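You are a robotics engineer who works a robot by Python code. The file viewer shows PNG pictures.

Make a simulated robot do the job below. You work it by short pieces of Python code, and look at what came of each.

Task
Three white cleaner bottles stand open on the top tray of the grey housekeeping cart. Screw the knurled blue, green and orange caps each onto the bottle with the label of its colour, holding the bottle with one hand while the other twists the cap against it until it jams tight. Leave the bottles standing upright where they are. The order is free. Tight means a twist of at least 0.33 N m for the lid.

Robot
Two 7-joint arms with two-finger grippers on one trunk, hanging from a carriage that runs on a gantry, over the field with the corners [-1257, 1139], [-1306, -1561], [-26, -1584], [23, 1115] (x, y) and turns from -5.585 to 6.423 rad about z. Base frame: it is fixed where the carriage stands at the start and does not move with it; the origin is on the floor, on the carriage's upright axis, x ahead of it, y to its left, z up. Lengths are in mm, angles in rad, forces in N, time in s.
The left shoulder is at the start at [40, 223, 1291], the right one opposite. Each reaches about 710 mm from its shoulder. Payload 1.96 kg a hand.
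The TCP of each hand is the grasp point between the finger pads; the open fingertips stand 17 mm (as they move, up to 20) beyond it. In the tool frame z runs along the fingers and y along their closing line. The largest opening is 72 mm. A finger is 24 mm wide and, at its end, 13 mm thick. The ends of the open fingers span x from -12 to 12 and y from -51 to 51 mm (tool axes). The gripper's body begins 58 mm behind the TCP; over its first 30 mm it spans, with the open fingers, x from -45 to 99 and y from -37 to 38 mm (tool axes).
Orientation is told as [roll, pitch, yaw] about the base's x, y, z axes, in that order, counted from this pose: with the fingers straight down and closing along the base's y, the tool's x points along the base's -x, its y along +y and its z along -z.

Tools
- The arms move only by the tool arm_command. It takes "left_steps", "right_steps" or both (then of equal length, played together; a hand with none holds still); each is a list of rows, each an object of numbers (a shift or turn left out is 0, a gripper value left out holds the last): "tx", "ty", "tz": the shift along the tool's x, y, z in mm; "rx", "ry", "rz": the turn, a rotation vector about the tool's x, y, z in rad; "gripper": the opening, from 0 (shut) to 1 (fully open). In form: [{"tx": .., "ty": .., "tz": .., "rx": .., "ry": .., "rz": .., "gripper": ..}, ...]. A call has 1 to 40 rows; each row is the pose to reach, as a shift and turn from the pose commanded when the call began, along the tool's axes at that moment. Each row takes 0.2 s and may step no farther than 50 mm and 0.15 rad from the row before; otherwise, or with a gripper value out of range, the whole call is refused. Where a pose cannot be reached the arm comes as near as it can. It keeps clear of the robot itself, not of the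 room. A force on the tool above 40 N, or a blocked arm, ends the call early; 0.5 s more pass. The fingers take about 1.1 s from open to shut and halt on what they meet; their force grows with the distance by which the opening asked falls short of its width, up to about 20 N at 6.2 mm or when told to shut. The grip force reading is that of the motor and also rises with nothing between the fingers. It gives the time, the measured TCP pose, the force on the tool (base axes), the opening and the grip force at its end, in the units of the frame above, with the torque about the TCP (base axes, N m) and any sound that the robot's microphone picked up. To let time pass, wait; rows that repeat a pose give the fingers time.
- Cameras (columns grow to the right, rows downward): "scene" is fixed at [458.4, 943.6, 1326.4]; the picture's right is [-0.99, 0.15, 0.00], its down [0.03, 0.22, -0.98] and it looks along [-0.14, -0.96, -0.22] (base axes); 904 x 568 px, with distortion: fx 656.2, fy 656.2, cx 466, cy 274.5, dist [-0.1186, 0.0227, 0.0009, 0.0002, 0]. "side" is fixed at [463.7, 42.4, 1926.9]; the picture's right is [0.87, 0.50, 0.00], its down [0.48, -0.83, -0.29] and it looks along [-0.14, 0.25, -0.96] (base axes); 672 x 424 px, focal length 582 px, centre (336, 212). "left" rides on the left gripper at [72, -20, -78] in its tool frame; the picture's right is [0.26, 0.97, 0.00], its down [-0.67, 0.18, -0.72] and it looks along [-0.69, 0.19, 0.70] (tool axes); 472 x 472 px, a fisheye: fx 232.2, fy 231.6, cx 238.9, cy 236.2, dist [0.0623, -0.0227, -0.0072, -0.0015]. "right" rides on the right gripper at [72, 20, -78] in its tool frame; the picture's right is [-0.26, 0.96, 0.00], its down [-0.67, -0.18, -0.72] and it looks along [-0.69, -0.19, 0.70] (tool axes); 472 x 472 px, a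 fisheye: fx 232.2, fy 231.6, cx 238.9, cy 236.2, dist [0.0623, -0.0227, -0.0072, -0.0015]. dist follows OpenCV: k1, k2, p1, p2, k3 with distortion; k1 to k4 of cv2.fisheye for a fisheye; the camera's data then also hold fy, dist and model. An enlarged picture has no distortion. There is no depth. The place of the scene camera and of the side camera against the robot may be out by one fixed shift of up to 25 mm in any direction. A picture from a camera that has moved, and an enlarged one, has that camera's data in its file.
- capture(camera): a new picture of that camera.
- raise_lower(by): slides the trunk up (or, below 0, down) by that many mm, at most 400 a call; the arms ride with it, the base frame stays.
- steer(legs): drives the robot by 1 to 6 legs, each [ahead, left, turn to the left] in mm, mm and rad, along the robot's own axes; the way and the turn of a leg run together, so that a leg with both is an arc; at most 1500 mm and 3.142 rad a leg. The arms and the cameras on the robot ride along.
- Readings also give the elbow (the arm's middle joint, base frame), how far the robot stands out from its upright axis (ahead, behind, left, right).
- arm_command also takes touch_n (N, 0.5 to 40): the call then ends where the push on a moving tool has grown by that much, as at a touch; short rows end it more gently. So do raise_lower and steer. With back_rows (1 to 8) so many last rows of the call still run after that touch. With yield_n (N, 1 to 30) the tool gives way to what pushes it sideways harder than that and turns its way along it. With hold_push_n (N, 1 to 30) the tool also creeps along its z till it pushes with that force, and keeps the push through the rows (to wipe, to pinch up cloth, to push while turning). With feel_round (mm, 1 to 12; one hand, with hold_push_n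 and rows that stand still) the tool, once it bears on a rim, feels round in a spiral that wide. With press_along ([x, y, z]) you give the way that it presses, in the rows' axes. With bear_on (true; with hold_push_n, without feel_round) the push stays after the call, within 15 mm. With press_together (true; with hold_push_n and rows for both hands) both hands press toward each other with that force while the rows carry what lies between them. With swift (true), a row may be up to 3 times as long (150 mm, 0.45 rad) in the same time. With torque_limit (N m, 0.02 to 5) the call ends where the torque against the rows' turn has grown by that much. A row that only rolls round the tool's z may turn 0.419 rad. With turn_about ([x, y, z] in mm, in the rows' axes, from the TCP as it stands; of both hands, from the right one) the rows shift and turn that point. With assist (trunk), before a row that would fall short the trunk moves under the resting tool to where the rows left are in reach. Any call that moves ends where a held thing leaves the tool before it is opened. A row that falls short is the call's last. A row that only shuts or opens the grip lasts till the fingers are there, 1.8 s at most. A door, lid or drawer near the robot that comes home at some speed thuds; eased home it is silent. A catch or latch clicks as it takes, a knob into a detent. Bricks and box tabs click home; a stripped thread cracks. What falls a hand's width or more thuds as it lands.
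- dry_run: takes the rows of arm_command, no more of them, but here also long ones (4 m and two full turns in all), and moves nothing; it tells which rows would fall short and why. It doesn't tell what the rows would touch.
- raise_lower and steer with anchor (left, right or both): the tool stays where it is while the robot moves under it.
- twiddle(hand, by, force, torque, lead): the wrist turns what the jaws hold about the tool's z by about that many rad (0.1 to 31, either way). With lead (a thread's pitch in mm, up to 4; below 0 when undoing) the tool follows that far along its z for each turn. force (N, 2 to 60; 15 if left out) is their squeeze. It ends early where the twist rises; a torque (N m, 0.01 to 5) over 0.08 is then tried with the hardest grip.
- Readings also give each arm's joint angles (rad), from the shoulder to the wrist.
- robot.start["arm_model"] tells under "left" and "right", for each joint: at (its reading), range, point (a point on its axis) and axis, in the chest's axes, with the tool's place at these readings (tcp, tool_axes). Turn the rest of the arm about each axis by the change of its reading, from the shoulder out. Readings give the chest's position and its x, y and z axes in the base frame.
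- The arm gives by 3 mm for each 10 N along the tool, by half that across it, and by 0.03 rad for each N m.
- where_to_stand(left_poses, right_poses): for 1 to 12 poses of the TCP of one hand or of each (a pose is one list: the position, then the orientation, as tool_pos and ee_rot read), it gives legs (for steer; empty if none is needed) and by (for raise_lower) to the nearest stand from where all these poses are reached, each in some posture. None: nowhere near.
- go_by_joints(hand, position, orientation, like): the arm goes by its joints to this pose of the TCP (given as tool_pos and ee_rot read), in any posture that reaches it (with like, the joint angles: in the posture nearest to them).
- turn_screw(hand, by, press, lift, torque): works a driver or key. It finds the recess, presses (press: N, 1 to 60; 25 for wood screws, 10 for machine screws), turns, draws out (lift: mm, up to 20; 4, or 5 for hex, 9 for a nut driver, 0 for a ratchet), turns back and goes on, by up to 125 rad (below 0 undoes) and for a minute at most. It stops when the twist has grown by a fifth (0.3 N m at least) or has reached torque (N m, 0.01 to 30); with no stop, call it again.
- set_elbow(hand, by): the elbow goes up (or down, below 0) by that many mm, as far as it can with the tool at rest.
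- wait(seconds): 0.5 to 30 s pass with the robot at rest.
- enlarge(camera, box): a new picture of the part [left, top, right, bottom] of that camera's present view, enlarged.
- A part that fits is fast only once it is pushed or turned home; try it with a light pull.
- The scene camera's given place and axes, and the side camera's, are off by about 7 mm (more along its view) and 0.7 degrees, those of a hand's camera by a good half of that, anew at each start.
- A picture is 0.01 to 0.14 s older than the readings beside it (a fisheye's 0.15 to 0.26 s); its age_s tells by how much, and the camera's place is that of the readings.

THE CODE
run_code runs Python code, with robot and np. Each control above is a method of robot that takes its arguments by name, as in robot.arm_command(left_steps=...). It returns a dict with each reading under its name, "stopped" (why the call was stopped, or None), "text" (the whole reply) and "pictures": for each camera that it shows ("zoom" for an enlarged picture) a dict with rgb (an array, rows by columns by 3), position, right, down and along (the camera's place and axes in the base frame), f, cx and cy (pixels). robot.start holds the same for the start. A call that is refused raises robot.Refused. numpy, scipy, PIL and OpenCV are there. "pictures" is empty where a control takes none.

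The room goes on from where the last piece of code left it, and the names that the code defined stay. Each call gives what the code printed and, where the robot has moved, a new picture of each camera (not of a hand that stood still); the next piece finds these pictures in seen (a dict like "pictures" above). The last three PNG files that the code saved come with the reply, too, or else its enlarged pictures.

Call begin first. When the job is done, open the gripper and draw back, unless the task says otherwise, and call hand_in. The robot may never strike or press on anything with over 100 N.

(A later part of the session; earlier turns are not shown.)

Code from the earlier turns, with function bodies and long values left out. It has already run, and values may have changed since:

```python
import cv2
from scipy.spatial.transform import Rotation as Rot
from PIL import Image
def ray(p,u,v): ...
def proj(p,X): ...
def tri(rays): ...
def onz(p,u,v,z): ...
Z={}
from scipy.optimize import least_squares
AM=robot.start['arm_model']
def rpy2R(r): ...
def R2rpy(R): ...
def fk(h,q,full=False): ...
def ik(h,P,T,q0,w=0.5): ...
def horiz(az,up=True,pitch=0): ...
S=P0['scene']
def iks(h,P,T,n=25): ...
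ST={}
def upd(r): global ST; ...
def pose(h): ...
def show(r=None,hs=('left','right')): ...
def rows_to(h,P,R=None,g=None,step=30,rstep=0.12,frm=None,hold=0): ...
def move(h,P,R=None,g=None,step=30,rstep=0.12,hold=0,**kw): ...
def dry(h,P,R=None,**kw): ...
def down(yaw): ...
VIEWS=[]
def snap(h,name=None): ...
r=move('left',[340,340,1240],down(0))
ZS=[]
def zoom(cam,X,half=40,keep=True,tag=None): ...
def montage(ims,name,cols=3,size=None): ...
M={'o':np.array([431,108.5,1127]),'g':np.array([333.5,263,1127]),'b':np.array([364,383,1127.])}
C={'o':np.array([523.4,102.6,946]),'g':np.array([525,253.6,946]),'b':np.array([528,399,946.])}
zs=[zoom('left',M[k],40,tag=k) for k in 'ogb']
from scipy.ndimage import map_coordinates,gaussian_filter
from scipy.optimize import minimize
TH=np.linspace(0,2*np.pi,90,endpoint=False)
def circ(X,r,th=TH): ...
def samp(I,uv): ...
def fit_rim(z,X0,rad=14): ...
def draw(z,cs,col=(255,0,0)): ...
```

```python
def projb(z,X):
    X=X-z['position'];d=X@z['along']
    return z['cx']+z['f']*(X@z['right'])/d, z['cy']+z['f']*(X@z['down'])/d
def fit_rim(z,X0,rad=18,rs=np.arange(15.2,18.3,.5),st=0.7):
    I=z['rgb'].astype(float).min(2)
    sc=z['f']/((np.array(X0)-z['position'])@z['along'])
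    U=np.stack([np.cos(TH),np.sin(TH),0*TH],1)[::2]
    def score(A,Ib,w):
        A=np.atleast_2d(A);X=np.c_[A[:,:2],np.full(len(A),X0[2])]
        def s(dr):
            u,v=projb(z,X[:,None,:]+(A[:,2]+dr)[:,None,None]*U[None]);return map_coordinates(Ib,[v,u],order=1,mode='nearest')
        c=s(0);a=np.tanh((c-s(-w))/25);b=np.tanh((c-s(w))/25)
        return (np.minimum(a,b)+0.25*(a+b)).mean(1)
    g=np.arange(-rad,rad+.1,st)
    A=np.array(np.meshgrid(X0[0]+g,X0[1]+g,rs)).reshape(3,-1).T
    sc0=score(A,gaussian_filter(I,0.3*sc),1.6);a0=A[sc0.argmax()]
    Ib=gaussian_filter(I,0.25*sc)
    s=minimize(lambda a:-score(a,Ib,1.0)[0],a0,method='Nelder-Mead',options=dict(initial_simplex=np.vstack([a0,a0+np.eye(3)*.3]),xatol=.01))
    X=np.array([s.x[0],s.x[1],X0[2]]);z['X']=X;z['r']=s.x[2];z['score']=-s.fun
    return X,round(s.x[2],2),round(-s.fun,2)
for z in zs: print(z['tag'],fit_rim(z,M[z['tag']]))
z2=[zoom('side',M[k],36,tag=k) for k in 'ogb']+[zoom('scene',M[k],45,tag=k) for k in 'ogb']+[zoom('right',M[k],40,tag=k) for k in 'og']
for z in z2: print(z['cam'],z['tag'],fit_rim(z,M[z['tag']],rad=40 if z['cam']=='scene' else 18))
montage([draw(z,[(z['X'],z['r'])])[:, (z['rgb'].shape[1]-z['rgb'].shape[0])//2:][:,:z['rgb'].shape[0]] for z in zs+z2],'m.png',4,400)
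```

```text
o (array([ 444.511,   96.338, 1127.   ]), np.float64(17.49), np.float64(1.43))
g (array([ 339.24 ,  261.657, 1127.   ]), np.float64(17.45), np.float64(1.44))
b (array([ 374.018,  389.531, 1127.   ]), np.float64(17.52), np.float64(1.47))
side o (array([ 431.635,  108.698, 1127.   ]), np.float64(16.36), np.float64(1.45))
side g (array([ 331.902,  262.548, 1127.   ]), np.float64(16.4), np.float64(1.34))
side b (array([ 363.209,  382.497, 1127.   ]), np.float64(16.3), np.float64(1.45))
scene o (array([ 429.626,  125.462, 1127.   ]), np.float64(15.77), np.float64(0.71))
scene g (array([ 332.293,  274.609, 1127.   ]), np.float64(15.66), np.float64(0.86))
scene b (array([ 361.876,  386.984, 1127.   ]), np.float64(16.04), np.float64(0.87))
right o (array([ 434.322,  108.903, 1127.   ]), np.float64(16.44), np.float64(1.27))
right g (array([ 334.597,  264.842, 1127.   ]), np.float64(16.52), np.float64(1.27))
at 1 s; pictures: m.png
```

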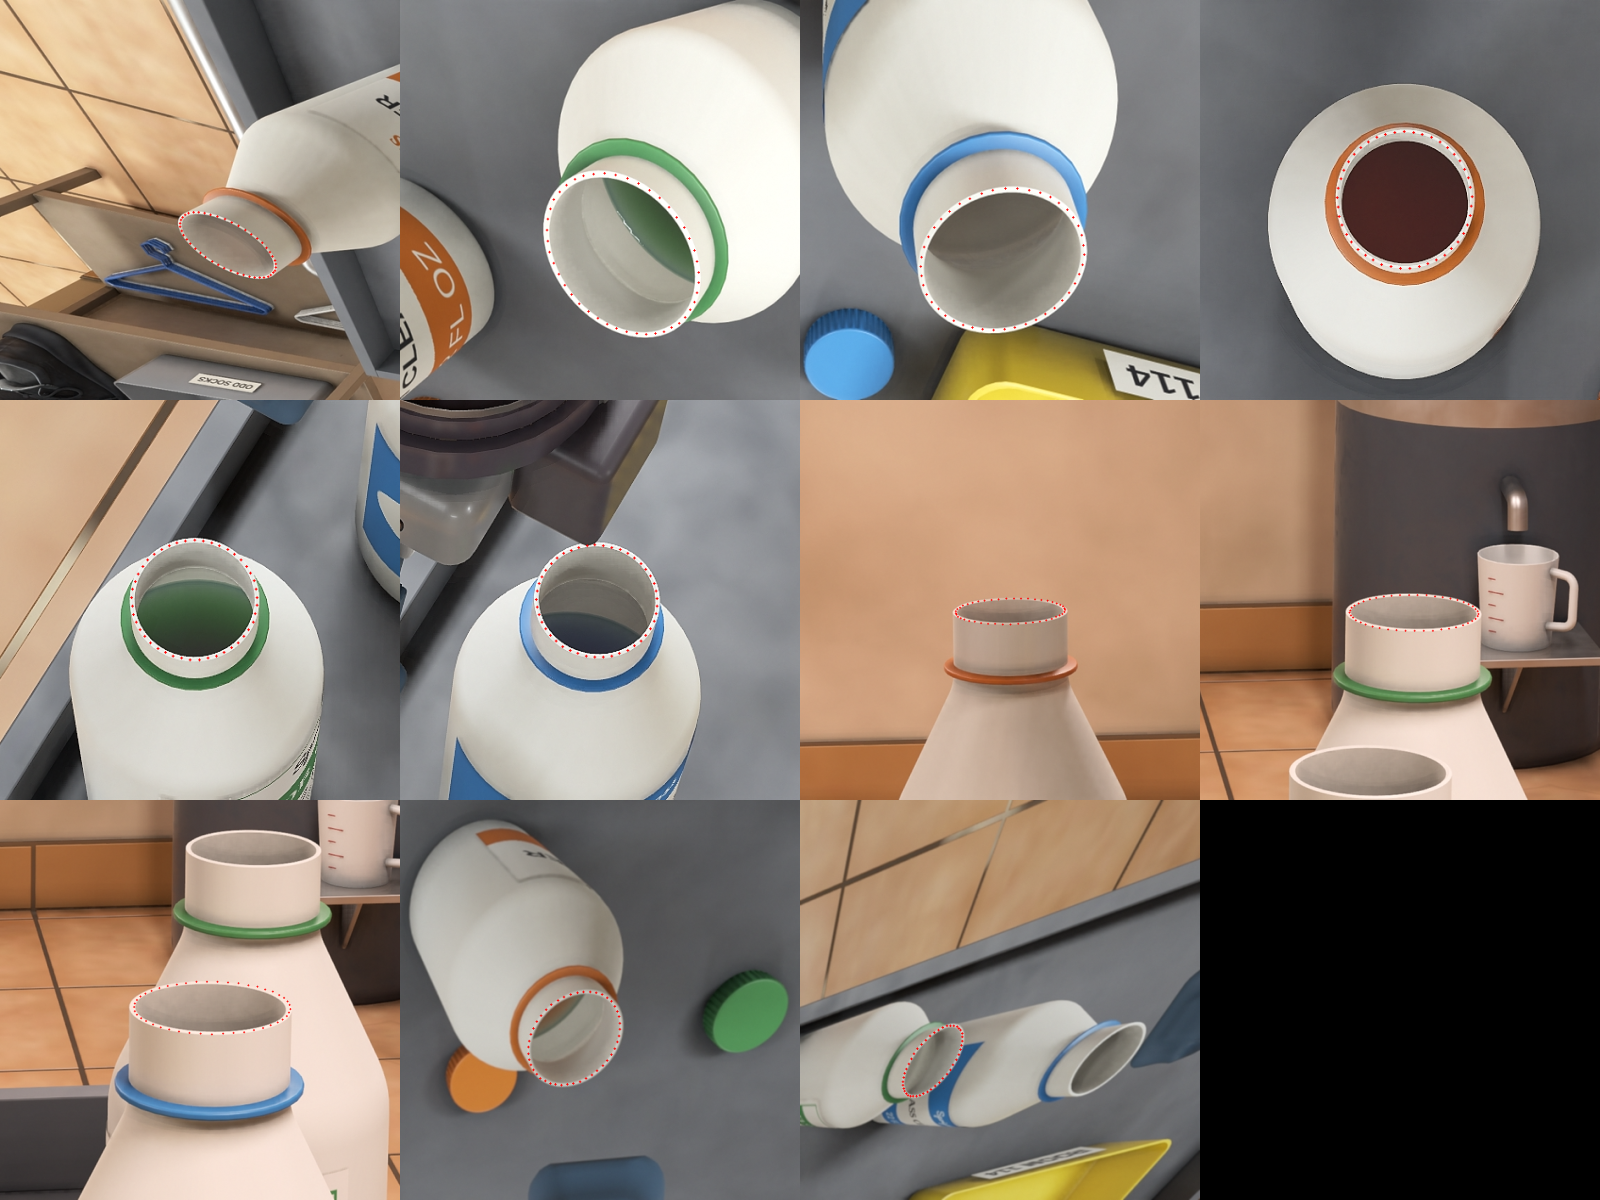

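```python
RIM=zs+z2
def look(h,keys,half=42,rad=22,Mx=None):
    out=[]
    for k in keys:
        X=(Mx or M)[k]
        try:
            z=zoom(h,X,half,tag=k);res=fit_rim(z,X,rad=rad,rs=np.arange(15.2,18.8,.5));print(h,k,res);out.append(z)
        except Exception as e: print(k,'fail',e)
    return out
z3=[]
r=move('left',[400,330,1230],down(-1.4));show(r,['left']);z3+=look('left','ogb')
r=move('left',[350,270,1210],down(0));show(r,['left']);z3+=look('left','ogb')
r=move('left',[380,330,1230],down(1.3));show(r,['left']);z3+=look('left','gb')
montage([draw(z,[(z['X'],z['r'])]) for z in z3],'m.png',4,400)
```

```text
stopped: None | t 4.4  []
left [403.2, 329.3, 1229.5] [0.002, -0.001, -1.402] F [0.4, 0.4, -0.1] T [0.03, -0.02, -0.02] w 71.9 0.1 q [2.527, -0.157, -0.789, 1.604, -0.969, -0.92, -1.18] el [204.1, 201.1, 1491.8]
left o (array([ 439.929,   87.833, 1127.   ]), np.float64(17.93), np.float64(1.19))
left g (array([ 334.212,  256.566, 1127.   ]), np.float64(17.96), np.float64(0.52))
left b (array([ 368.959,  385.727, 1127.   ]), np.float64(17.45), np.float64(1.49))
stopped: None | t 7.3  []
left [347.6, 269.8, 1211.2] [-0.001, 0.008, 0.003] F [-0.1, 0.2, -0.4] T [-0.03, -0.01, 0.0] w 71.9 0.1 q [2.784, -0.293, -0.529, 2.016, -0.654, -0.838, 0.082] el [149.3, 161.8, 1519.9]
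left o (array([ 448.338,  100.98 , 1127.   ]), np.float64(17.7), np.float64(1.38))
left g (array([ 339.104,  266.693, 1127.   ]), np.float64(17.75), np.float64(1.45))
left b (array([ 372.222,  397.39 , 1127.   ]), np.float64(17.78), np.float64(1.21))
stopped: None | t 10.1  []
left [382.4, 331.5, 1230.0] [-0.001, 0.002, 1.301] F [0.2, -0.1, 1.0] T [-0.03, -0.01, 0.02] w 71.9 0.1 q [2.765, -0.012, -0.459, 1.791, -0.328, -0.99, 1.152] el [160.0, 232.1, 1524.5]
left g (array([ 330.749,  263.937, 1127.   ]), np.float64(17.71), np.float64(1.42))
left b (array([ 364.76 ,  393.239, 1127.   ]), np.float64(17.69), np.float64(1.47))
at 10 s; pictures: scene, left, side, m.png
```

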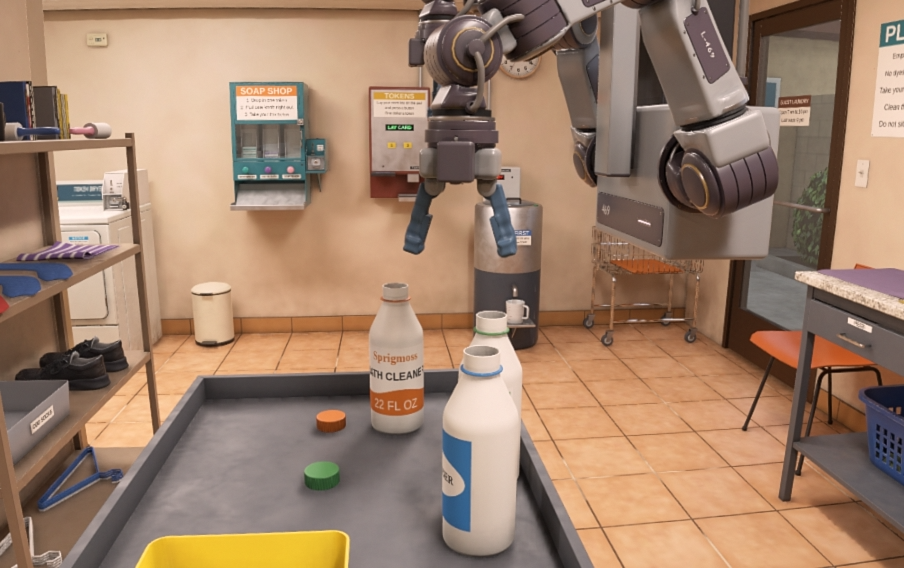

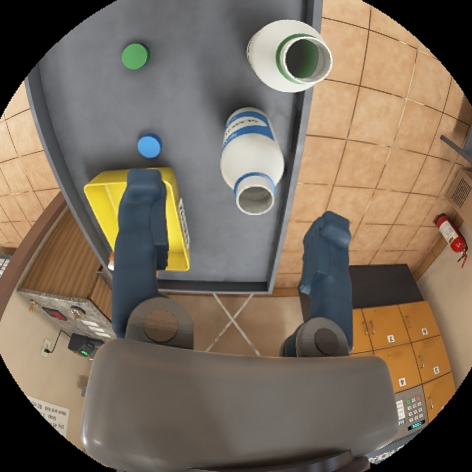

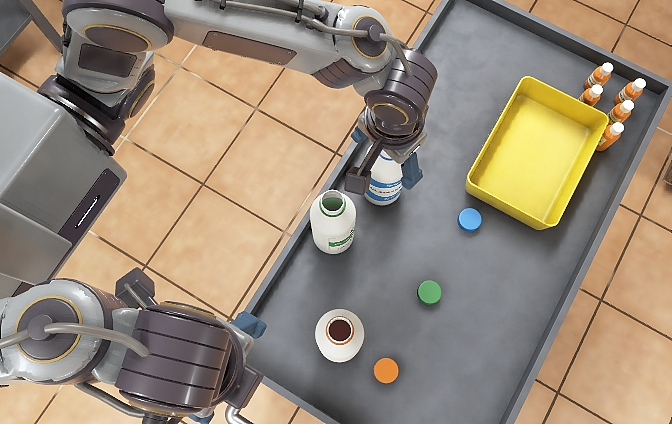

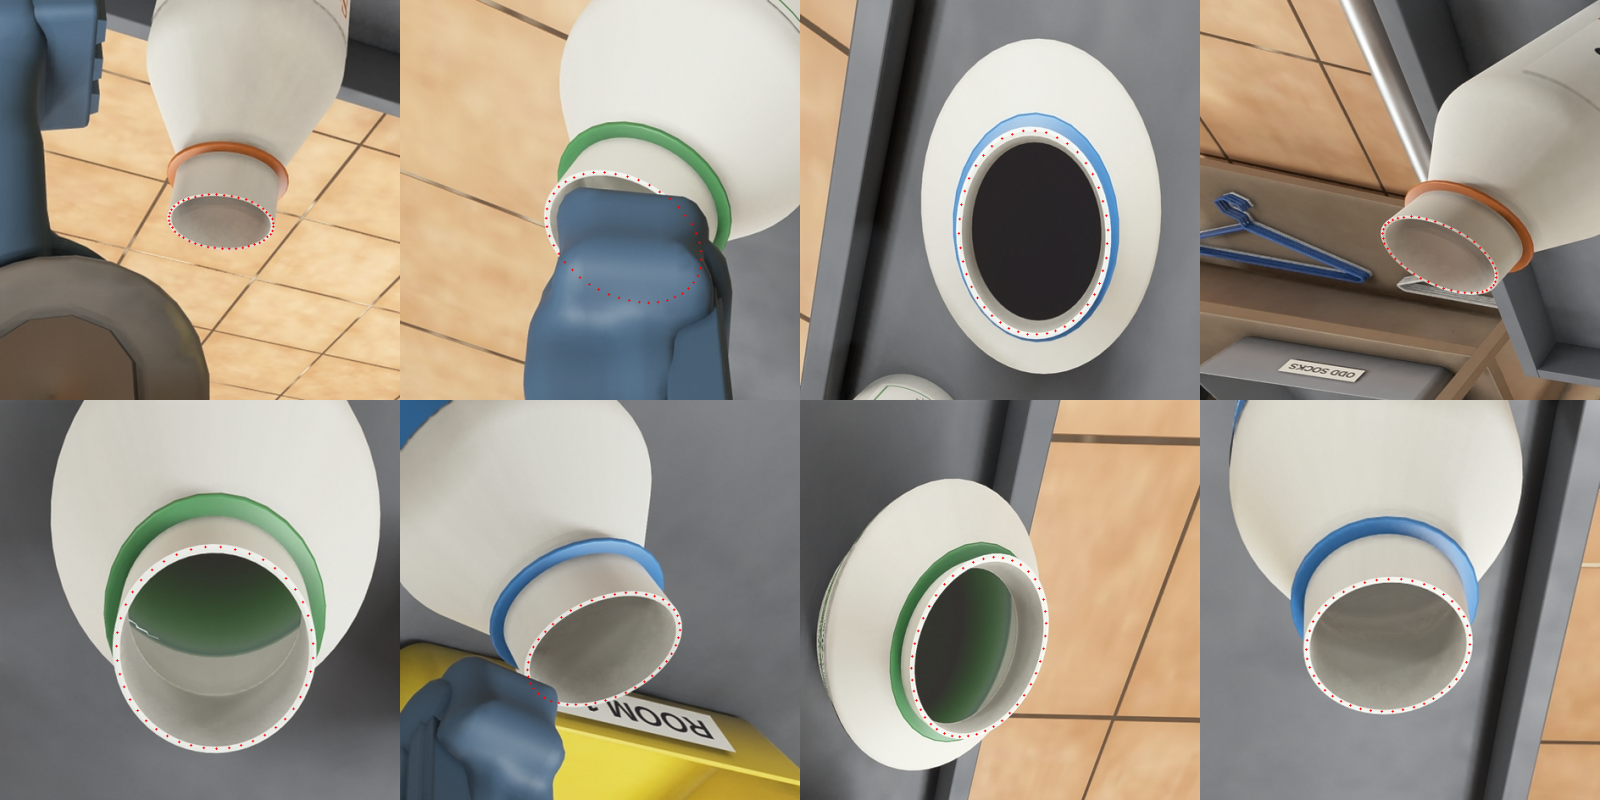

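```python
RIM+= [z for z in z3 if z['score']>0.8]
CAMS=['left','right','scene','side']
def camR(z): return np.stack([z['right'],z['down'],z['along']],1)
def corr(z,c):
    R=camR(z);U,_,Vt=np.linalg.svd(R);R=U@Vt
    R2=R@Rot.from_rotvec(c[3:]).as_matrix()
    z2=dict(z);z2.update(position=z['position']+R@c[:3],right=R2[:,0],down=R2[:,1],along=R2[:,2]);return z2
def bundle(obs,M0,verbose=True):
    keys=sorted({z['tag'] for z in obs})
    uv=[proj(z,circ(z['X'],z['r'],TH[::11][:8])) for z in obs]
    grp=[];
    for z in obs:
        g=(z['cam'],tuple(np.round(z['position'],1)))
        if z['cam'] in('left','right') and g not in grp: grp.append(g)
    def unpack(x):
        cal={c:x[6*i:6*i+6]*np.r_[1,1,1,.01,.01,.01] for i,c in enumerate(CAMS)}
        Mx={k:np.r_[x[26+2*i:28+2*i],x[24]] for i,k in enumerate(keys)}
        return cal,Mx,x[25],x[26+2*len(keys):].reshape(-1,6)
    def f(x,det=False):
        cal,Mx,r,nz=unpack(x);res=[];dd=[]
        for z,u in zip(obs,uv):
            c=cal[z['cam']].copy();g=(z['cam'],tuple(np.round(z['position'],1)))
            if g in grp: c=c+nz[grp.index(g)]*np.r_[.4,.4,.4,.0015,.0015,.0015]
            zz=corr(z,c)
            d=np.outer((u[:,0]-z['cx'])/z['f'],zz['right'])+np.outer((u[:,1]-z['cy'])/z['f'],zz['down'])+zz['along']
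            X=zz['position']+d*((x[24]-zz['position'][2])/d[:,2])[:,None]
            e=X[:,:2]-Mx[z['tag']][:2];rr=np.linalg.norm(e,axis=1)
            dn=d/np.linalg.norm(d,axis=1)[:,None]
            en=e/rr[:,None];w=np.abs(dn[:,2])/np.sqrt(dn[:,2]**2+(np.sum(en*dn[:,:2],1))**2)
            res.append((rr-r)*w/0.15);dd.append(np.sqrt(np.mean(((rr-r)*w)**2)))
        if det: return dd
        pr=[x[6*i:6*i+6]/(np.r_[3,3,3,.5,.5,.5] if c in('left','right') else np.r_[15,15,15,.8,.8,.8]) for i,c in enumerate(CAMS)]
        return np.concatenate(res+pr+[nz.ravel()])
    x0=np.r_[np.zeros(24),M0[keys[0]][2],16.5,np.concatenate([M0[k][:2] for k in keys]),np.zeros(6*len(grp))]
    s=least_squares(f,x0)
    cal,Mx,r,nz=unpack(s.x)
    sd=np.sqrt(np.diag(np.linalg.inv(s.jac.T@s.jac)))
    if verbose:
        for c in CAMS: print(c,cal[c][:3],cal[c][3:]*1000)
        print(Mx,r,'sd',sd[24:26+2*len(keys)]);print(np.array(f(s.x,True)));print(nz)
    return cal,Mx,r
CAL,Mx,RR=bundle(RIM,M)
for z in RIM:
    if 'tcp' in z:
        p,T=z['tcp'];print(z['cam'],T.T@(z['position']-p),T.T@z['along'],T.T@z['right'])
```

```text
left [-1.537 -1.703  4.842] [ 6.688  0.691 -2.275]
right [ 1.753  3.461 -2.326] [-4.321  2.883 -0.935]
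scene [-10.602  -2.041 -12.587] [11.033  5.57  -9.991]
side [ 1.9   -0.41  -7.407] [1.308 3.344 0.981]
{'b': array([ 367.809,  384.434, 1134.301]), 'g': array([ 336.294,  264.339, 1134.301]), 'o': array([ 435.777,  110.257, 1134.301])} 16.37482320792998 sd [2.501 0.081 0.359 0.458 0.373 0.398 0.704 1.053]
[0.048 0.051 0.051 0.016 0.03  0.056 0.134 0.136 0.149 0.048 0.021 0.099 0.086 0.086 0.094 0.083 0.122 0.031]
[[ 0.257  0.12  -0.698  0.211  2.194 -1.732]
 [ 0.078  0.154 -0.103 -0.259  0.173 -0.056]
 [-0.59   0.499  0.374  0.764  2.921 -3.04 ]
 [ 0.917  0.228  0.144 -0.445 -4.501  5.171]
 [-0.652 -0.923  0.395 -0.128 -0.572 -0.535]]
left [ 71.5  -19.72 -80.02] [-0.689  0.188  0.7  ] [ 0.263  0.965 -0.   ]
left [ 71.5  -19.72 -80.02] [-0.689  0.188  0.7  ] [ 0.263  0.965 -0.   ]
left [ 71.5  -19.72 -80.02] [-0.689  0.188  0.7  ] [ 0.263  0.965 -0.   ]
right [ 72.276  19.6   -75.528] [-0.69  -0.188  0.699] [-0.263  0.965  0.   ]
right [ 72.276  19.6   -75.528] [-0.69  -0.188  0.699] [-0.263  0.965  0.   ]
left [ 71.049 -20.181 -79.212] [-0.69   0.186  0.7  ] [0.263 0.965 0.002]
left [ 71.049 -20.181 -79.212] [-0.69   0.186  0.7  ] [0.263 0.965 0.002]
left [ 70.489 -19.169 -78.619] [-0.691  0.186  0.698] [0.26  0.966 0.001]
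left [ 70.489 -19.169 -78.619] [-0.691  0.186  0.698] [0.26  0.966 0.001]
left [ 70.489 -19.169 -78.619] [-0.691  0.186  0.698] [0.26  0.966 0.001]
left [ 72.604 -17.623 -79.537] [-0.69   0.186  0.699] [0.261 0.965 0.001]
left [ 72.604 -17.623 -79.537] [-0.69   0.186  0.699] [0.261 0.965 0.001]
at 10 s; pictures: none, as the robot has not moved
```

```python
M=Mx
def cz(z,cam=None): return corr(z,CAL[cam or z['cam']])
def sil(z,X,u,v):
    o,d=ray(z,u,v);t=((X[:2]-o[:2])@d[:2])/(d[:2]@d[:2]);P=o+t*d
    return round(np.linalg.norm(P[:2]-X[:2]),2),round(P[2],1)
zo=cz(Z['o'],'scene');zb=cz(Z['b'],'scene')
for (l,r_) in [((382,52),(468,52)),((376,94),(475,94)),((380,108),(472,108)),((343,188),(510,188)),((337.5,215),(515.5,215)),((340,380),(517,380)),((343,510),(517,510))]:
    print('o',sil(zo,M['o'],*l),sil(zo,M['o'],*r_))
for (l,r_) in [((394,107),(470,107)),((351,250),(510,250)),((350,400),(505,400)),((350,495),(502,495))]:
    print('b',sil(zb,M['b'],*l),sil(zb,M['b'],*r_))
zc=[zoom('side',C[k],25,tag=k+'c') for k in 'ogb']+[zoom('scene',C[k],35,tag=k+'c') for k in 'og']+[zoom('left',C[k],25,tag=k+'c') for k in 'gb']+[zoom('right',C[k],25,tag=k+'c') for k in 'g']
def sq(im):
    im=im['rgb'] if isinstance(im,dict) else im
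    return im[:, (im.shape[1]-im.shape[0])//2:][:,:im.shape[0]]
montage([sq(z) for z in zc],'m.png',4,400)
```

```text
o (np.float64(16.86), np.float64(1134.5)) (np.float64(17.2), np.float64(1134.0))
o (np.float64(19.5), np.float64(1117.3)) (np.float64(19.87), np.float64(1116.7))
o (np.float64(18.01), np.float64(1111.5)) (np.float64(18.63), np.float64(1110.9))
o (np.float64(33.28), np.float64(1078.8)) (np.float64(33.73), np.float64(1077.4))
o (np.float64(35.69), np.float64(1067.6)) (np.float64(35.91), np.float64(1066.0))
o (np.float64(36.1), np.float64(997.2)) (np.float64(36.33), np.float64(994.9))
o (np.float64(36.0), np.float64(939.9)) (np.float64(36.16), np.float64(937.1))
b (np.float64(17.35), np.float64(1133.3)) (np.float64(16.65), np.float64(1134.0))
b (np.float64(36.34), np.float64(1064.8)) (np.float64(36.36), np.float64(1066.6))
b (np.float64(36.55), np.float64(989.2)) (np.float64(36.15), np.float64(991.2))
b (np.float64(36.38), np.float64(939.2)) (np.float64(36.09), np.float64(941.4))
at 10 s; pictures: m.png
```

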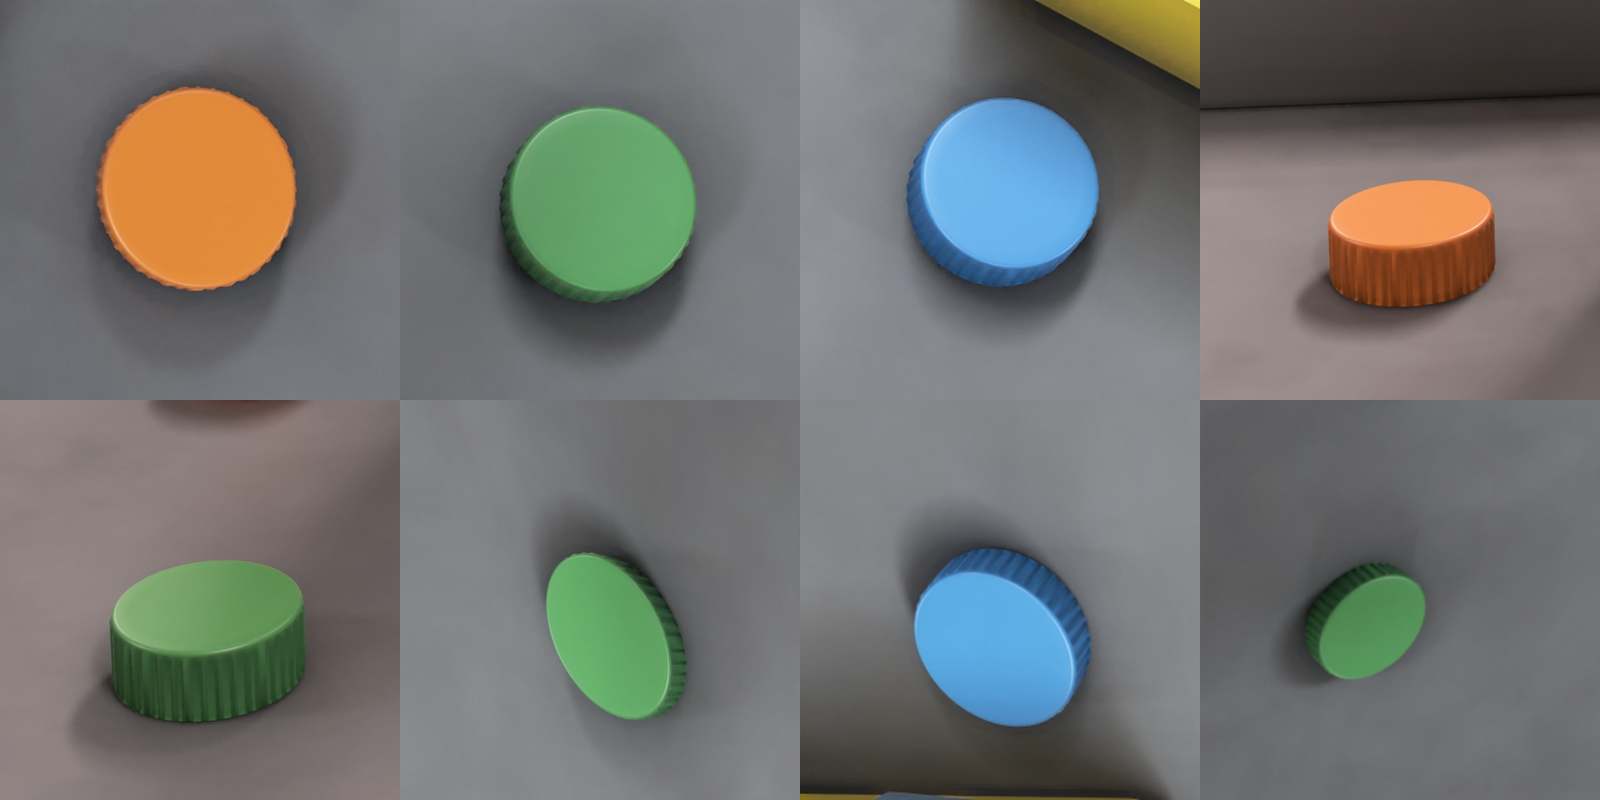

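```python
def tile(z,u,v,size=400):
    H,W=z['rgb'].shape[:2];s=H/size
    return (u+.5)*s-.5+(W-H)//2,(v+.5)*s-.5
uvs=[(199,188),(202,200),(209,183),(212,214),(208,208),(209,236),(195,249),(172,227)]
for k in 'ogb':
    X,e=tri([ray(cz(z),*tile(z,*uv)) for z,uv in zip(zc,uvs) if z['tag']==k+'c']);print(k,X,e);C[k]=X
z=cz(zc[4])
for uv in [(111,224),(304,190),(112,283),(305,252)]: print(sil(z,C['g'],*tile(z,*uv)))
def margin(h,q):
    rg=np.array(AM[h]['range']);return np.minimum(q-rg[:,0],rg[:,1]-q)
def tochest(P,T,x,y,th,zc_):
    Rz=Rot.from_euler('z',th).as_matrix();return Rz.T@(np.array(P)-[x,y,zc_]),Rz.T@T
qh=np.array([0.642,0.605,2.114,2.169,-0.141,0.604,0.772]);ql=np.array([2.527,-0.157,-0.789,1.604,-0.969,-0.92,0])
for k in 'ogb':
  for (bx,dy,th,zc_,az) in [(0,0,0,1180,0.7),(0,0,0,1220,0.7),(-60,0,0,1180,0.5),(-80,50,0,1180,0.45),(-60,50,-0.2,1180,0.3)]:
    y=M[k][1]+dy
    q,e=ik('right',*tochest([*M[k][:2],1097],horiz(az,True),bx,y,th,zc_),qh,w=0.05)
    pts=fk('right',q,True)[2];Rz=Rot.from_euler('z',th).as_matrix()
    q2,e2=ik('left',*tochest([*M[k][:2],1145],down(0),bx,y,th,zc_),ql,w=0.05)
    q3,e3=ik('left',*tochest([*C[k][:2],950],down(0),bx,y,th,zc_),ql,w=0.05)
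    print(k,(bx,dy,th,zc_,az),'R',round(e,1),q.round(2),'el',(Rz@pts[3]+[bx,y,zc_]).round(),'L',round(e2,1),q2.round(2),'cap',round(e3,1),margin('left',q3).min().round(2))
```

```text
o [526.614 106.69  951.967] [0.3, 0.3]
g [529.702 255.063 951.233] [1.2, 0.4, 1.5, 0.8]
b [533.502 406.056 949.004] [1.0, 1.0]
(np.float64(20.41), np.float64(950.1))
(np.float64(19.62), np.float64(953.3))
(np.float64(20.76), np.float64(936.5))
(np.float64(19.39), np.float64(938.8))
o (0, 0, 0, 1180, 0.7) R 0.0 [ 0.69  0.6   2.14  2.17 -0.07  0.64  0.84] el [ 197. -241. 1014.] L 0.0 [ 2.52 -0.35  0.25  1.14 -0.47 -1.29  0.86] cap 6.6 0.02
o (0, 0, 0, 1220, 0.7) R 0.0 [ 0.6   0.6   2.09  2.11 -0.19  0.53  0.72] el [ 181. -239. 1039.] L 0.0 [ 2.5  -0.38  0.25  1.24 -0.35 -1.16  0.75] cap 10.4 0.02
o (-60, 0, 0, 1180, 0.5) R 0.0 [ 0.75  0.43  2.12  1.95 -0.26  0.72  0.68] el [ 159. -199. 1009.] L 0.0 [ 2.18 -0.36  0.23  0.59 -0.21 -1.54  0.63] cap 43.8 0.02
o (-80, 50, 0, 1180, 0.45) R 0.0 [ 0.76  0.57  2.17  1.95 -0.18  0.67  0.81] el [ 132. -183. 1023.] L 29.8 [ 2.04 -0.38  0.25  0.36 -0.41 -1.57  0.86] cap 77.1 0.02
o (-60, 50, -0.2, 1180, 0.3) R 0.0 [ 0.77  0.24  2.05  1.83 -0.38  0.75  0.55] el [ 114. -141. 1004.] L 0.0 [ 2.29 -0.25  0.14  0.81 -0.48 -1.44  0.95] cap 25.9 0.12
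g (0, 0, 0, 1180, 0.7) R 4.4 [ 1.4   0.47  0.9   2.49 -1.45  0.82  0.39] el [ 276.  -58. 1123.] L 0.0 [ 2.93 -0.38  0.34  1.66 -0.61 -1.07  0.97] cap 11.3 0.02
g (0, 0, 0, 1220, 0.7) R 0.0 [ 0.38  0.62  1.9   2.45 -0.59  0.62  0.26] el [ 133.  -89. 1013.] L 0.0 [ 2.88 -0.38  0.41  1.74 -0.41 -0.96  0.84] cap 15.1 0.02
g (-60, 0, 0, 1180, 0.5) R 0.0 [ 0.47  0.36  2.03  2.32 -0.72  0.84  0.07] el [105. -27. 960.] L 0.0 [ 2.7  -0.36  0.28  1.38 -0.51 -1.18  0.89] cap 47.8 0.02
g (-80, 50, 0, 1180, 0.45) R 0.0 [ 0.48  0.58  2.14  2.35 -0.55  0.83  0.35] el [ 81. -31. 982.] L 2.2 [ 2.52 -0.38  0.59  1.1   0.26 -1.31  0.43] cap 81.7 0.02
g (-60, 50, -0.2, 1180, 0.3) R 0.0 [ 0.67  0.3   1.8   2.22 -0.95  0.87  0.07] el [ 86.   5. 983.] L 0.0 [ 2.73 -0.35  0.18  1.45 -0.6  -1.14  1.07] cap 29.9 0.11
b (0, 0, 0, 1180, 0.7) R 0.0 [ 0.51  0.6   2.08  2.42 -0.3   0.77  0.54] el [164.  34. 988.] L 0.0 [ 2.81 -0.37  0.3   1.52 -0.57 -1.12  0.94] cap 0.0 0.02
b (0, 0, 0, 1220, 0.7) R 0.0 [ 0.44  0.63  2.    2.35 -0.42  0.62  0.45] el [ 146.   30. 1020.] L 0.0 [ 2.77 -0.38  0.36  1.61 -0.38 -1.01  0.81] cap 3.6 0.02
b (-60, 0, 0, 1180, 0.5) R 0.0 [ 0.59  0.43  2.04  2.21 -0.56  0.83  0.35] el [129.  77. 982.] L 0.0 [ 2.56 -0.35  0.25  1.19 -0.47 -1.26  0.86] cap 41.6 0.05
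b (-80, 50, 0, 1180, 0.45) R 0.0 [ 0.59  0.6   2.15  2.24 -0.4   0.8   0.56] el [ 100.   83. 1000.] L 11.1 [ 2.41 -0.38  0.43  0.94 -0.07 -1.37  0.63] cap 70.8 0.02
b (-60, 50, -0.2, 1180, 0.3) R 0.0 [ 0.64  0.28  1.96  2.11 -0.68  0.84  0.24] el [ 85. 129. 980.] L 0.0 [ 2.6  -0.32  0.14  1.29 -0.58 -1.21  1.04] cap 22.0 0.16
at 10 s; pictures: none, as the robot has not moved
```

```python
qh=np.array([0.642,0.605,2.114,2.169,-0.141,0.604,-2.37])
def ev(k,bx,y,th,zc_,az):
    Rz=Rot.from_euler('z',th).as_matrix();o=np.array([bx,y,zc_])
    H=horiz(az,False);P=np.r_[M[k][:2],1097]
    q,e=ik('right',*tochest(P,H,bx,y,th,zc_),qh,w=0.05);pts=fk('right',q,True)[2]@Rz.T+o
    qb,eb=ik('right',*tochest(P-70*H[:,2],H,bx,y,th,zc_),q,w=0.05);pb=fk('right',qb,True)[2]
    q2,e2=ik('left',*tochest([*M[k][:2],1145],down(0),bx,y,th,zc_),ql,w=0.05)
    q3,e3=ik('left',*tochest([*C[k][:2],955],down(0),bx,y,th,zc_),ql,w=0.05)
    print(k,(bx,round(y),th,zc_,az),'R',round(e,1),q.round(2),'el',pts[3].round(),'back',round(eb,1),margin('right',qb).min().round(2),pb[5].round(),'L',round(e2,1),q2.round(2),'cap',round(e3,1),margin('left',q3).min().round(2))
for a in [('o',0,30,0,1200,0.8),('o',-10,30,-0.2,1200,0.7),('o',-10,0,-0.2,1220,0.7),('o',-10,60,-0.3,1200,0.7),
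 ('g',-10,180,-0.2,1200,0.7),('g',-50,180,-0.2,1200,0.7),('g',-50,180,-0.4,1220,0.6),('g',-80,200,-0.4,1200,0.6),
 ('b',-50,330,-0.4,1200,0.25),('b',-50,380,-0.5,1200,0.25),('b',-80,400,-0.5,1200,0.25),('b',-50,420,-0.6,1200,0.25),('b',-70,450,-0.6,1200,0.3),('b',-70,450,-0.6,1240,0.3)]: ev(*a)
print(onz(cz(S,'scene'),786,498,0),onz(cz(S,'scene'),700,345,0))
```

```text
o (0, 30, 0, 1200, 0.8) R 0.0 [ 0.83  0.39  1.92  1.96 -0.18  0.58 -2.33] el [ 231. -267. 1037.] back 0.0 0.26 [ 266.  -94. -103.] L 0.0 [ 2.59 -0.33 -0.04  1.38 -0.71 -1.09  0.8 ] cap 0.0 0.09
o (-10, 30, -0.2, 1200, 0.7) R 0.0 [ 0.96  0.14  1.77  1.73 -0.22  0.56 -2.28] el [ 196. -249. 1053.] back 0.0 0.45 [ 270.  -23. -103.] L 0.0 [ 2.66 -0.3  -0.28  1.59 -0.78 -1.    0.77] cap 0.0 0.17
o (-10, 0, -0.2, 1220, 0.7) R 0.0 [ 0.81  0.01  1.83  1.61 -0.24  0.5  -2.46] el [ 181. -240. 1046.] back 0.0 0.47 [ 264.    6. -123.] L 0.0 [ 2.63 -0.33 -0.4   1.67 -0.82 -0.9   0.68] cap 0.0 0.23
o (-10, 60, -0.3, 1200, 0.7) R 0.0 [ 1.02  0.14  1.73  1.71 -0.16  0.48 -2.18] el [ 174. -241. 1066.] back 0.0 0.48 [ 280.  -25. -103.] L 0.0 [ 2.69 -0.32 -0.33  1.65 -0.81 -0.97  0.84] cap 0.0 0.21
g (-10, 180, -0.2, 1200, 0.7) R 0.0 [ 0.7   0.15  1.69  2.09 -0.53  0.75 -2.75] el [ 150.  -91. 1001.] back 0.0 0.04 [ 172.  -39. -103.] L 16.9 [ 2.95 -0.38 -0.19  1.99 -0.77 -0.94  0.71] cap 0.0 0.19
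g (-50, 180, -0.2, 1200, 0.7) R 0.0 [ 0.72  0.13  1.82  1.96 -0.32  0.68 -2.59] el [ 118.  -90. 1008.] back 0.0 0.25 [ 211.  -31. -103.] L 0.0 [ 2.89 -0.38 -0.21  1.9  -0.73 -0.92  0.7 ] cap 0.0 0.33
g (-50, 180, -0.4, 1220, 0.6) R 0.0 [ 0.67 -0.07  1.73  1.77 -0.35  0.59 -2.66] el [  69.  -63. 1021.] back 0.0 0.22 [ 192.   24. -123.] L 0.0 [ 2.93 -0.38 -0.4   2.15 -0.66 -0.82  0.57] cap 0.0 0.44
g (-80, 200, -0.4, 1200, 0.6) R 0.0 [ 0.96 -0.01  1.65  1.73 -0.3   0.62 -2.32] el [  79.  -77. 1052.] back 0.0 0.45 [ 227.   17. -103.] L 0.0 [ 2.83 -0.38 -0.47  1.94 -0.82 -0.9   0.72] cap 0.0 0.5
b (-50, 330, -0.4, 1200, 0.25) R 0.0 [ 0.96 -0.22  1.44  1.61 -0.96  0.9  -2.68] el [ 119.  107. 1055.] back 7.4 0.02 [ 177.   64. -104.] L 0.0 [ 2.82 -0.38 -0.44  1.91 -0.82 -0.9   0.76] cap 0.0 0.44
b (-50, 380, -0.5, 1200, 0.25) R 0.0 [ 0.81 -0.11  1.63  1.73 -0.71  0.77 -2.73] el [  70.  126. 1026.] back 0.0 0.02 [ 187.   39. -103.] L 0.0 [ 2.85 -0.35 -0.36  1.91 -0.74 -0.92  0.86] cap 0.0 0.44
b (-80, 400, -0.5, 1200, 0.25) R 0.0 [ 0.93 -0.07  1.64  1.65 -0.56  0.75 -2.5 ] el [  53.  125. 1047.] back 0.0 0.23 [ 223.   35. -103.] L 0.0 [ 2.77 -0.22 -0.23  1.75 -0.55 -0.99  0.83] cap 0.0 0.51
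b (-50, 420, -0.6, 1200, 0.25) R 0.0 [ 0.82 -0.05  1.7   1.75 -0.49  0.71 -2.6 ] el [  38.  140. 1025.] back 0.0 0.18 [ 205.   24. -103.] L 0.0 [ 2.87 -0.29 -0.29  1.92 -0.61 -0.94  0.9 ] cap 0.0 0.45
b (-70, 450, -0.6, 1200, 0.3) R 0.0 [ 0.93  0.05  1.73  1.72 -0.3   0.62 -2.36] el [  21.  136. 1047.] back 0.0 0.46 [ 247.    3. -103.] L 0.0 [ 2.77 -0.24 -0.22  1.76 -0.57 -0.99  0.96] cap 0.0 0.5
b (-70, 450, -0.6, 1240, 0.3) R 0.0 [ 0.71  0.01  1.84  1.65 -0.28  0.48 -2.56] el [  -5.  163. 1047.] back 0.0 0.36 [ 247.    3. -143.] L 0.0 [ 2.67 -0.35 -0.34  1.8  -0.71 -0.83  1.  ] cap 0.0 0.52
[-1079.5  -1013.97     0.  ] [-1667.688 -2824.122     0.   ]
at 10 s; pictures: none, as the robot has not moved
```

```python
def base(): return np.array(ST['robot x, y, heading'],float)
def goto(x,y,th,**kw):
    b=base();d=np.array([x,y])-b[:2];c,s=np.cos(b[2]),np.sin(b[2])
    legs=[]
    if np.linalg.norm(d)>3: legs.append([float(c*d[0]+s*d[1]),float(-s*d[0]+c*d[1]),0.])
    if abs(th-b[2])>.01: legs.append([0.,0.,float(th-b[2])])
    return upd(robot.steer(legs=legs,**kw))
r=move('left',[400,300,1310],down(0));show(r,['left'])
r=goto(-200,0,0);show(r);print(base())
b=base();zc_=ST['chest position'][2]
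Hh=horiz(0.95,False)
Pc=np.array([350,-20,-103.])
q,e=ik('right',Pc,Hh,np.array([0.96,0.14,1.77,1.73,-0.22,0.56,-2.28]),w=0.05);print(q,e,fk('right',q,True)[2])
```

```text
stopped: None | t 12.8  []
left [397.9, 299.1, 1308.5] [0.005, -0.008, -0.006] F [0.1, -0.5, 0.8] T [0.05, -0.01, 0.01] w 71.9 0.0 q [2.793, -0.07, -0.503, 1.538, -0.731, -1.232, 0.241] el [153.3, 214.9, 1526.4]
stopped: None | t 14.6  []
left [198.6, 300.1, 1309.8] [0.005, -0.008, -0.006] F [0.5, -0.2, 0.0] T [-0.03, 0.04, 0.04] w 71.9 0.0 q [2.794, -0.068, -0.503, 1.538, -0.731, -1.234, 0.243] el [-51.1, 217.5, 1529.5]
right [167.4, 6.8, 1367.6] [0.0, 0.001, -0.002] F [-0.3, 0.2, 0.5] T [0.02, 0.02, 0.01] w 71.8 0.1 q [2.806, -0.253, 0.641, 1.171, 0.393, -1.552, 0.29] el [-55.2, -143.3, 1517.8]
[-198.6     -0.5     -0.004]
[ 0.75   0.956  1.891  2.417 -0.167  0.384 -2.198] 0.0007404284942445739 [[  40.    -157.9      0.   ]
 [  40.    -222.7      0.   ]
 [  70.773 -286.587  -32.984]
 [ 163.517 -420.447 -119.791]
 [ 229.081 -225.314 -118.165]
 [ 249.369 -160.722 -102.918]
 [ 281.371 -115.99  -102.924]]
at 15 s; pictures: scene, right, left, side
```

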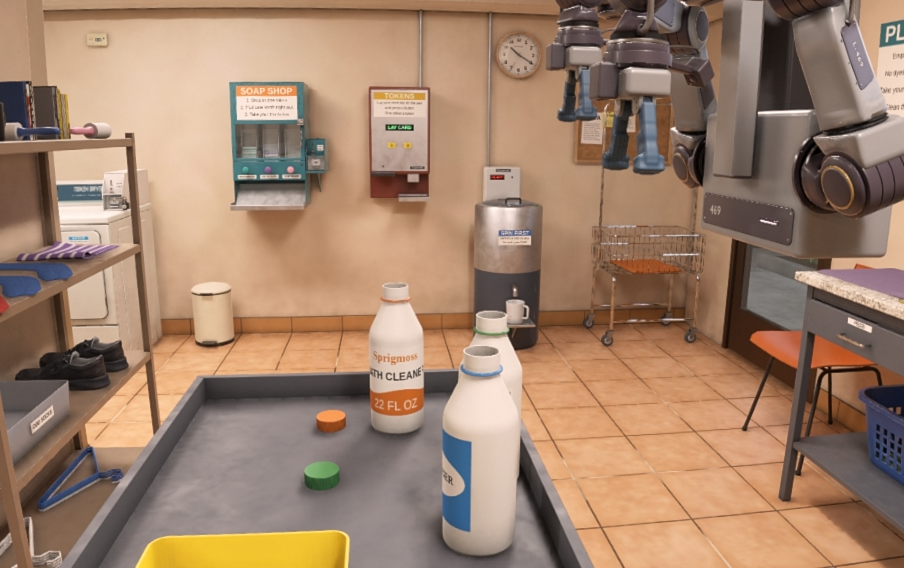

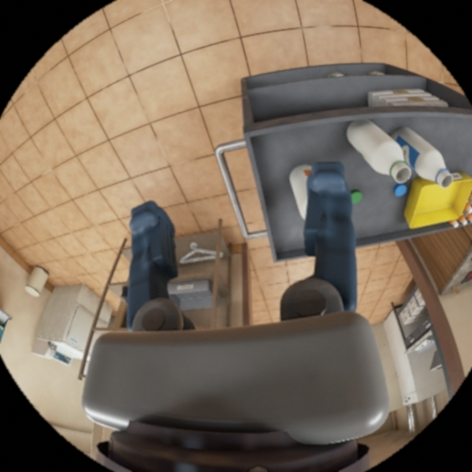

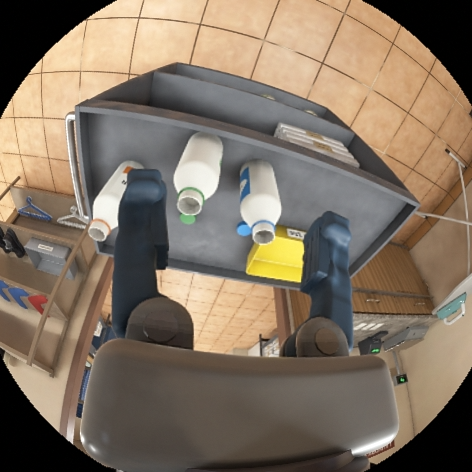

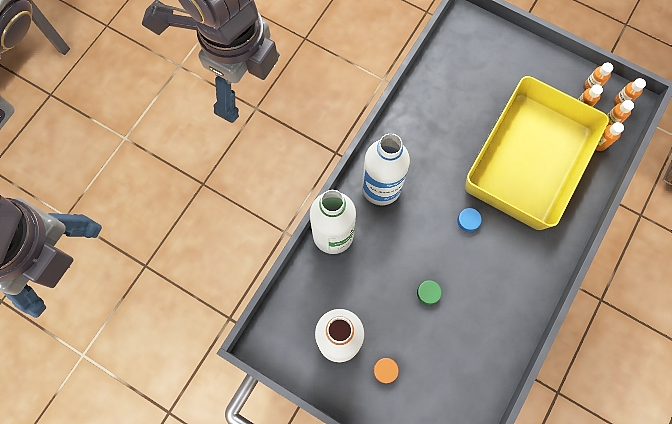

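```python
r=goto(-340,0,0);print(base())
b=base();cp=np.array(ST['chest position']);Rz=Rot.from_euler('z',b[2]).as_matrix()
Pc=np.array([371,51,-103.])
q,e=ik('right',Pc,Hh,np.array([0.96,0.14,1.77,1.73,-0.22,0.56,-2.28]),w=0.05);print(q,e)
r=upd(robot.go_by_joints(hand='right',position=list(map(float,Rz@Pc+cp)),orientation=[0.,-np.pi/2,float(0.95+b[2])],like=list(map(float,q))))
print(np.abs(rpy2R([0,-np.pi/2,.95])-Hh).max());print(r['text']);print(pose('right')[1])
```

```text
[-346.1      0.9      0.002]
[ 0.839  0.629  1.829  2.229 -0.166  0.522 -2.25 ] 0.0006467608448229886
1.1102230246251565e-16
time_s: 18.8
left_tool_pos: [54.2, 299.1, 1309.2]
left_ee_rot: [0.005, -0.008, -0.006]
left_ft_force: [-0.7, 0.0, 0.2]
left_torque: [-0.02, -0.04, 0.01]
left_gripper_width: 71.9
left_grip_force: 0.0
left_joint angles: [2.798, -0.063, -0.497, 1.532, -0.728, -1.243, 0.243]
left_elbow: [-197.6, 219.3, 1527.7]
right_tool_pos: [26.2, 52.5, 1187.7]
right_ee_rot: [0.541, -1.568, 0.415]
right_ft_force: [0.0, 0.6, -0.2]
right_torque: [-0.01, -0.01, 0.01]
right_gripper_width: 71.8
right_grip_force: 0.1
right_joint angles: [1.377, 0.621, 1.218, 2.22, -0.552, 0.559, -2.049]
right_elbow: [-85.5, -352.7, 1236.4]
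trunk travel left (down, up): [-694.0, 146.0]
robot x, y, heading: [-346.5, 0.9, 0.002]
stands out: [443.0, 94.0, 357.0, 419.0]
chest position: [-344.6, 0.6, 1287.9]
chest axes: [[1.0, -0.0013, 0.0], [0.0013, 1.0, 0.0], [0.0, 0.0, 1.0]]
[[-0.003 -0.817  0.577]
 [-0.001  0.577  0.817]
 [-1.     0.001 -0.002]]
at 19 s; pictures: scene, right, left, side
```

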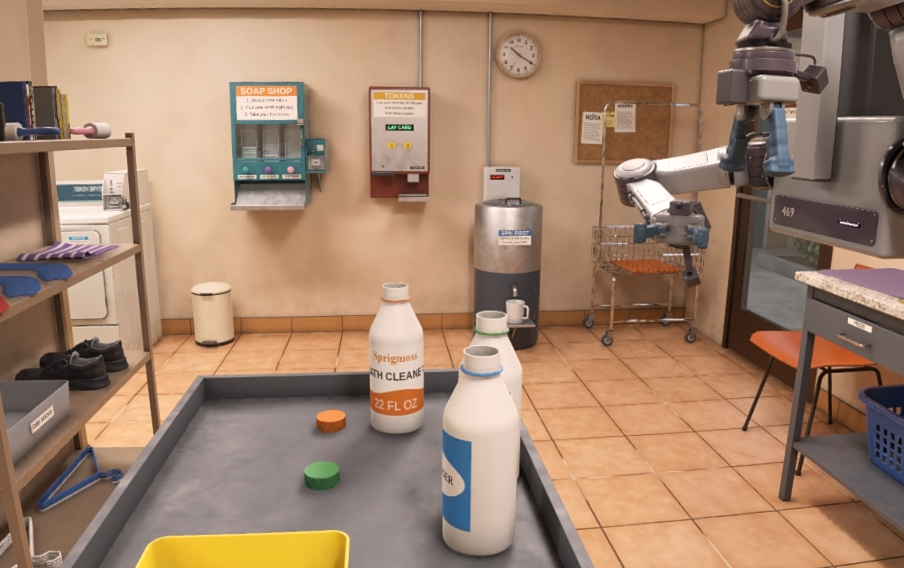

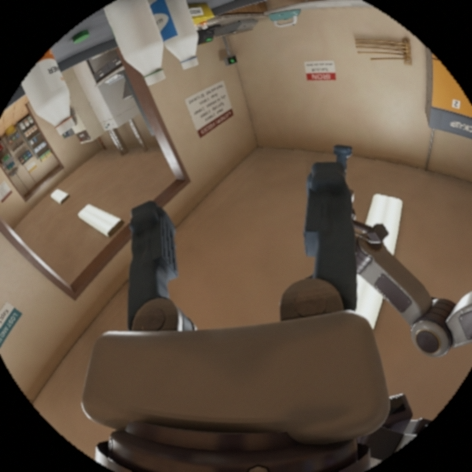

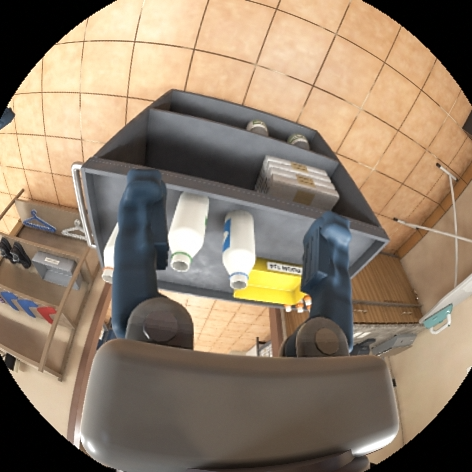

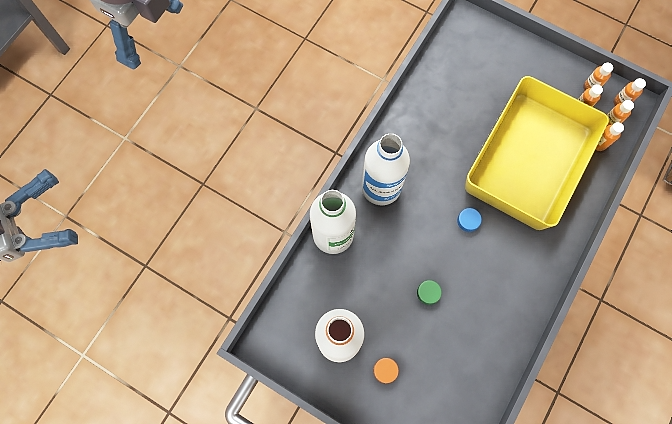

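```python
r=goto(base()[0],base()[1],-0.25);print(base())
r=upd(robot.raise_lower(by=-85));show(r)
r=goto(-60,60,-0.25);show(r);print(base(),ST['chest position'])
z=zoom('side',pose('right')[0],50,keep=False)
```

```text
[-344.6      4.8     -0.252]
stopped: None | t 21.7  []
left [114.7, 190.5, 1225.3] [0.006, -0.009, -0.255] F [0.2, 0.5, 0.1] T [0.0, 0.06, 0.01] w 71.9 0.0 q [2.8, -0.063, -0.496, 1.531, -0.726, -1.246, 0.244] el [-144.0, 177.3, 1443.3]
right [27.5, -41.3, 1102.3] [0.58, -1.568, 0.125] F [-0.5, 0.0, 0.3] T [0.02, 0.02, 0.01] w 71.8 0.1 q [1.377, 0.62, 1.22, 2.222, -0.553, 0.565, -2.051] el [-181.3, -406.1, 1148.5]
stopped: None | t 23.9  []
left [395.7, 249.4, 1224.5] [0.005, -0.011, -0.249] F [-0.3, 0.2, 0.4] T [-0.02, 0.01, 0.0] w 71.9 0.0 q [2.798, -0.065, -0.497, 1.534, -0.726, -1.243, 0.243] el [135.3, 232.6, 1440.1]
right [308.2, 15.7, 1102.9] [0.597, -1.566, 0.108] F [-0.1, -0.2, 0.8] T [-0.01, 0.01, 0.02] w 71.8 0.1 q [1.375, 0.62, 1.218, 2.222, -0.557, 0.564, -2.053] el [102.2, -348.8, 1148.3]
[-62.8    59.8    -0.249] [-63.5, 57.4, 1202.7]
at 24 s; pictures: scene, right, left, side, 088_zoom.png
```

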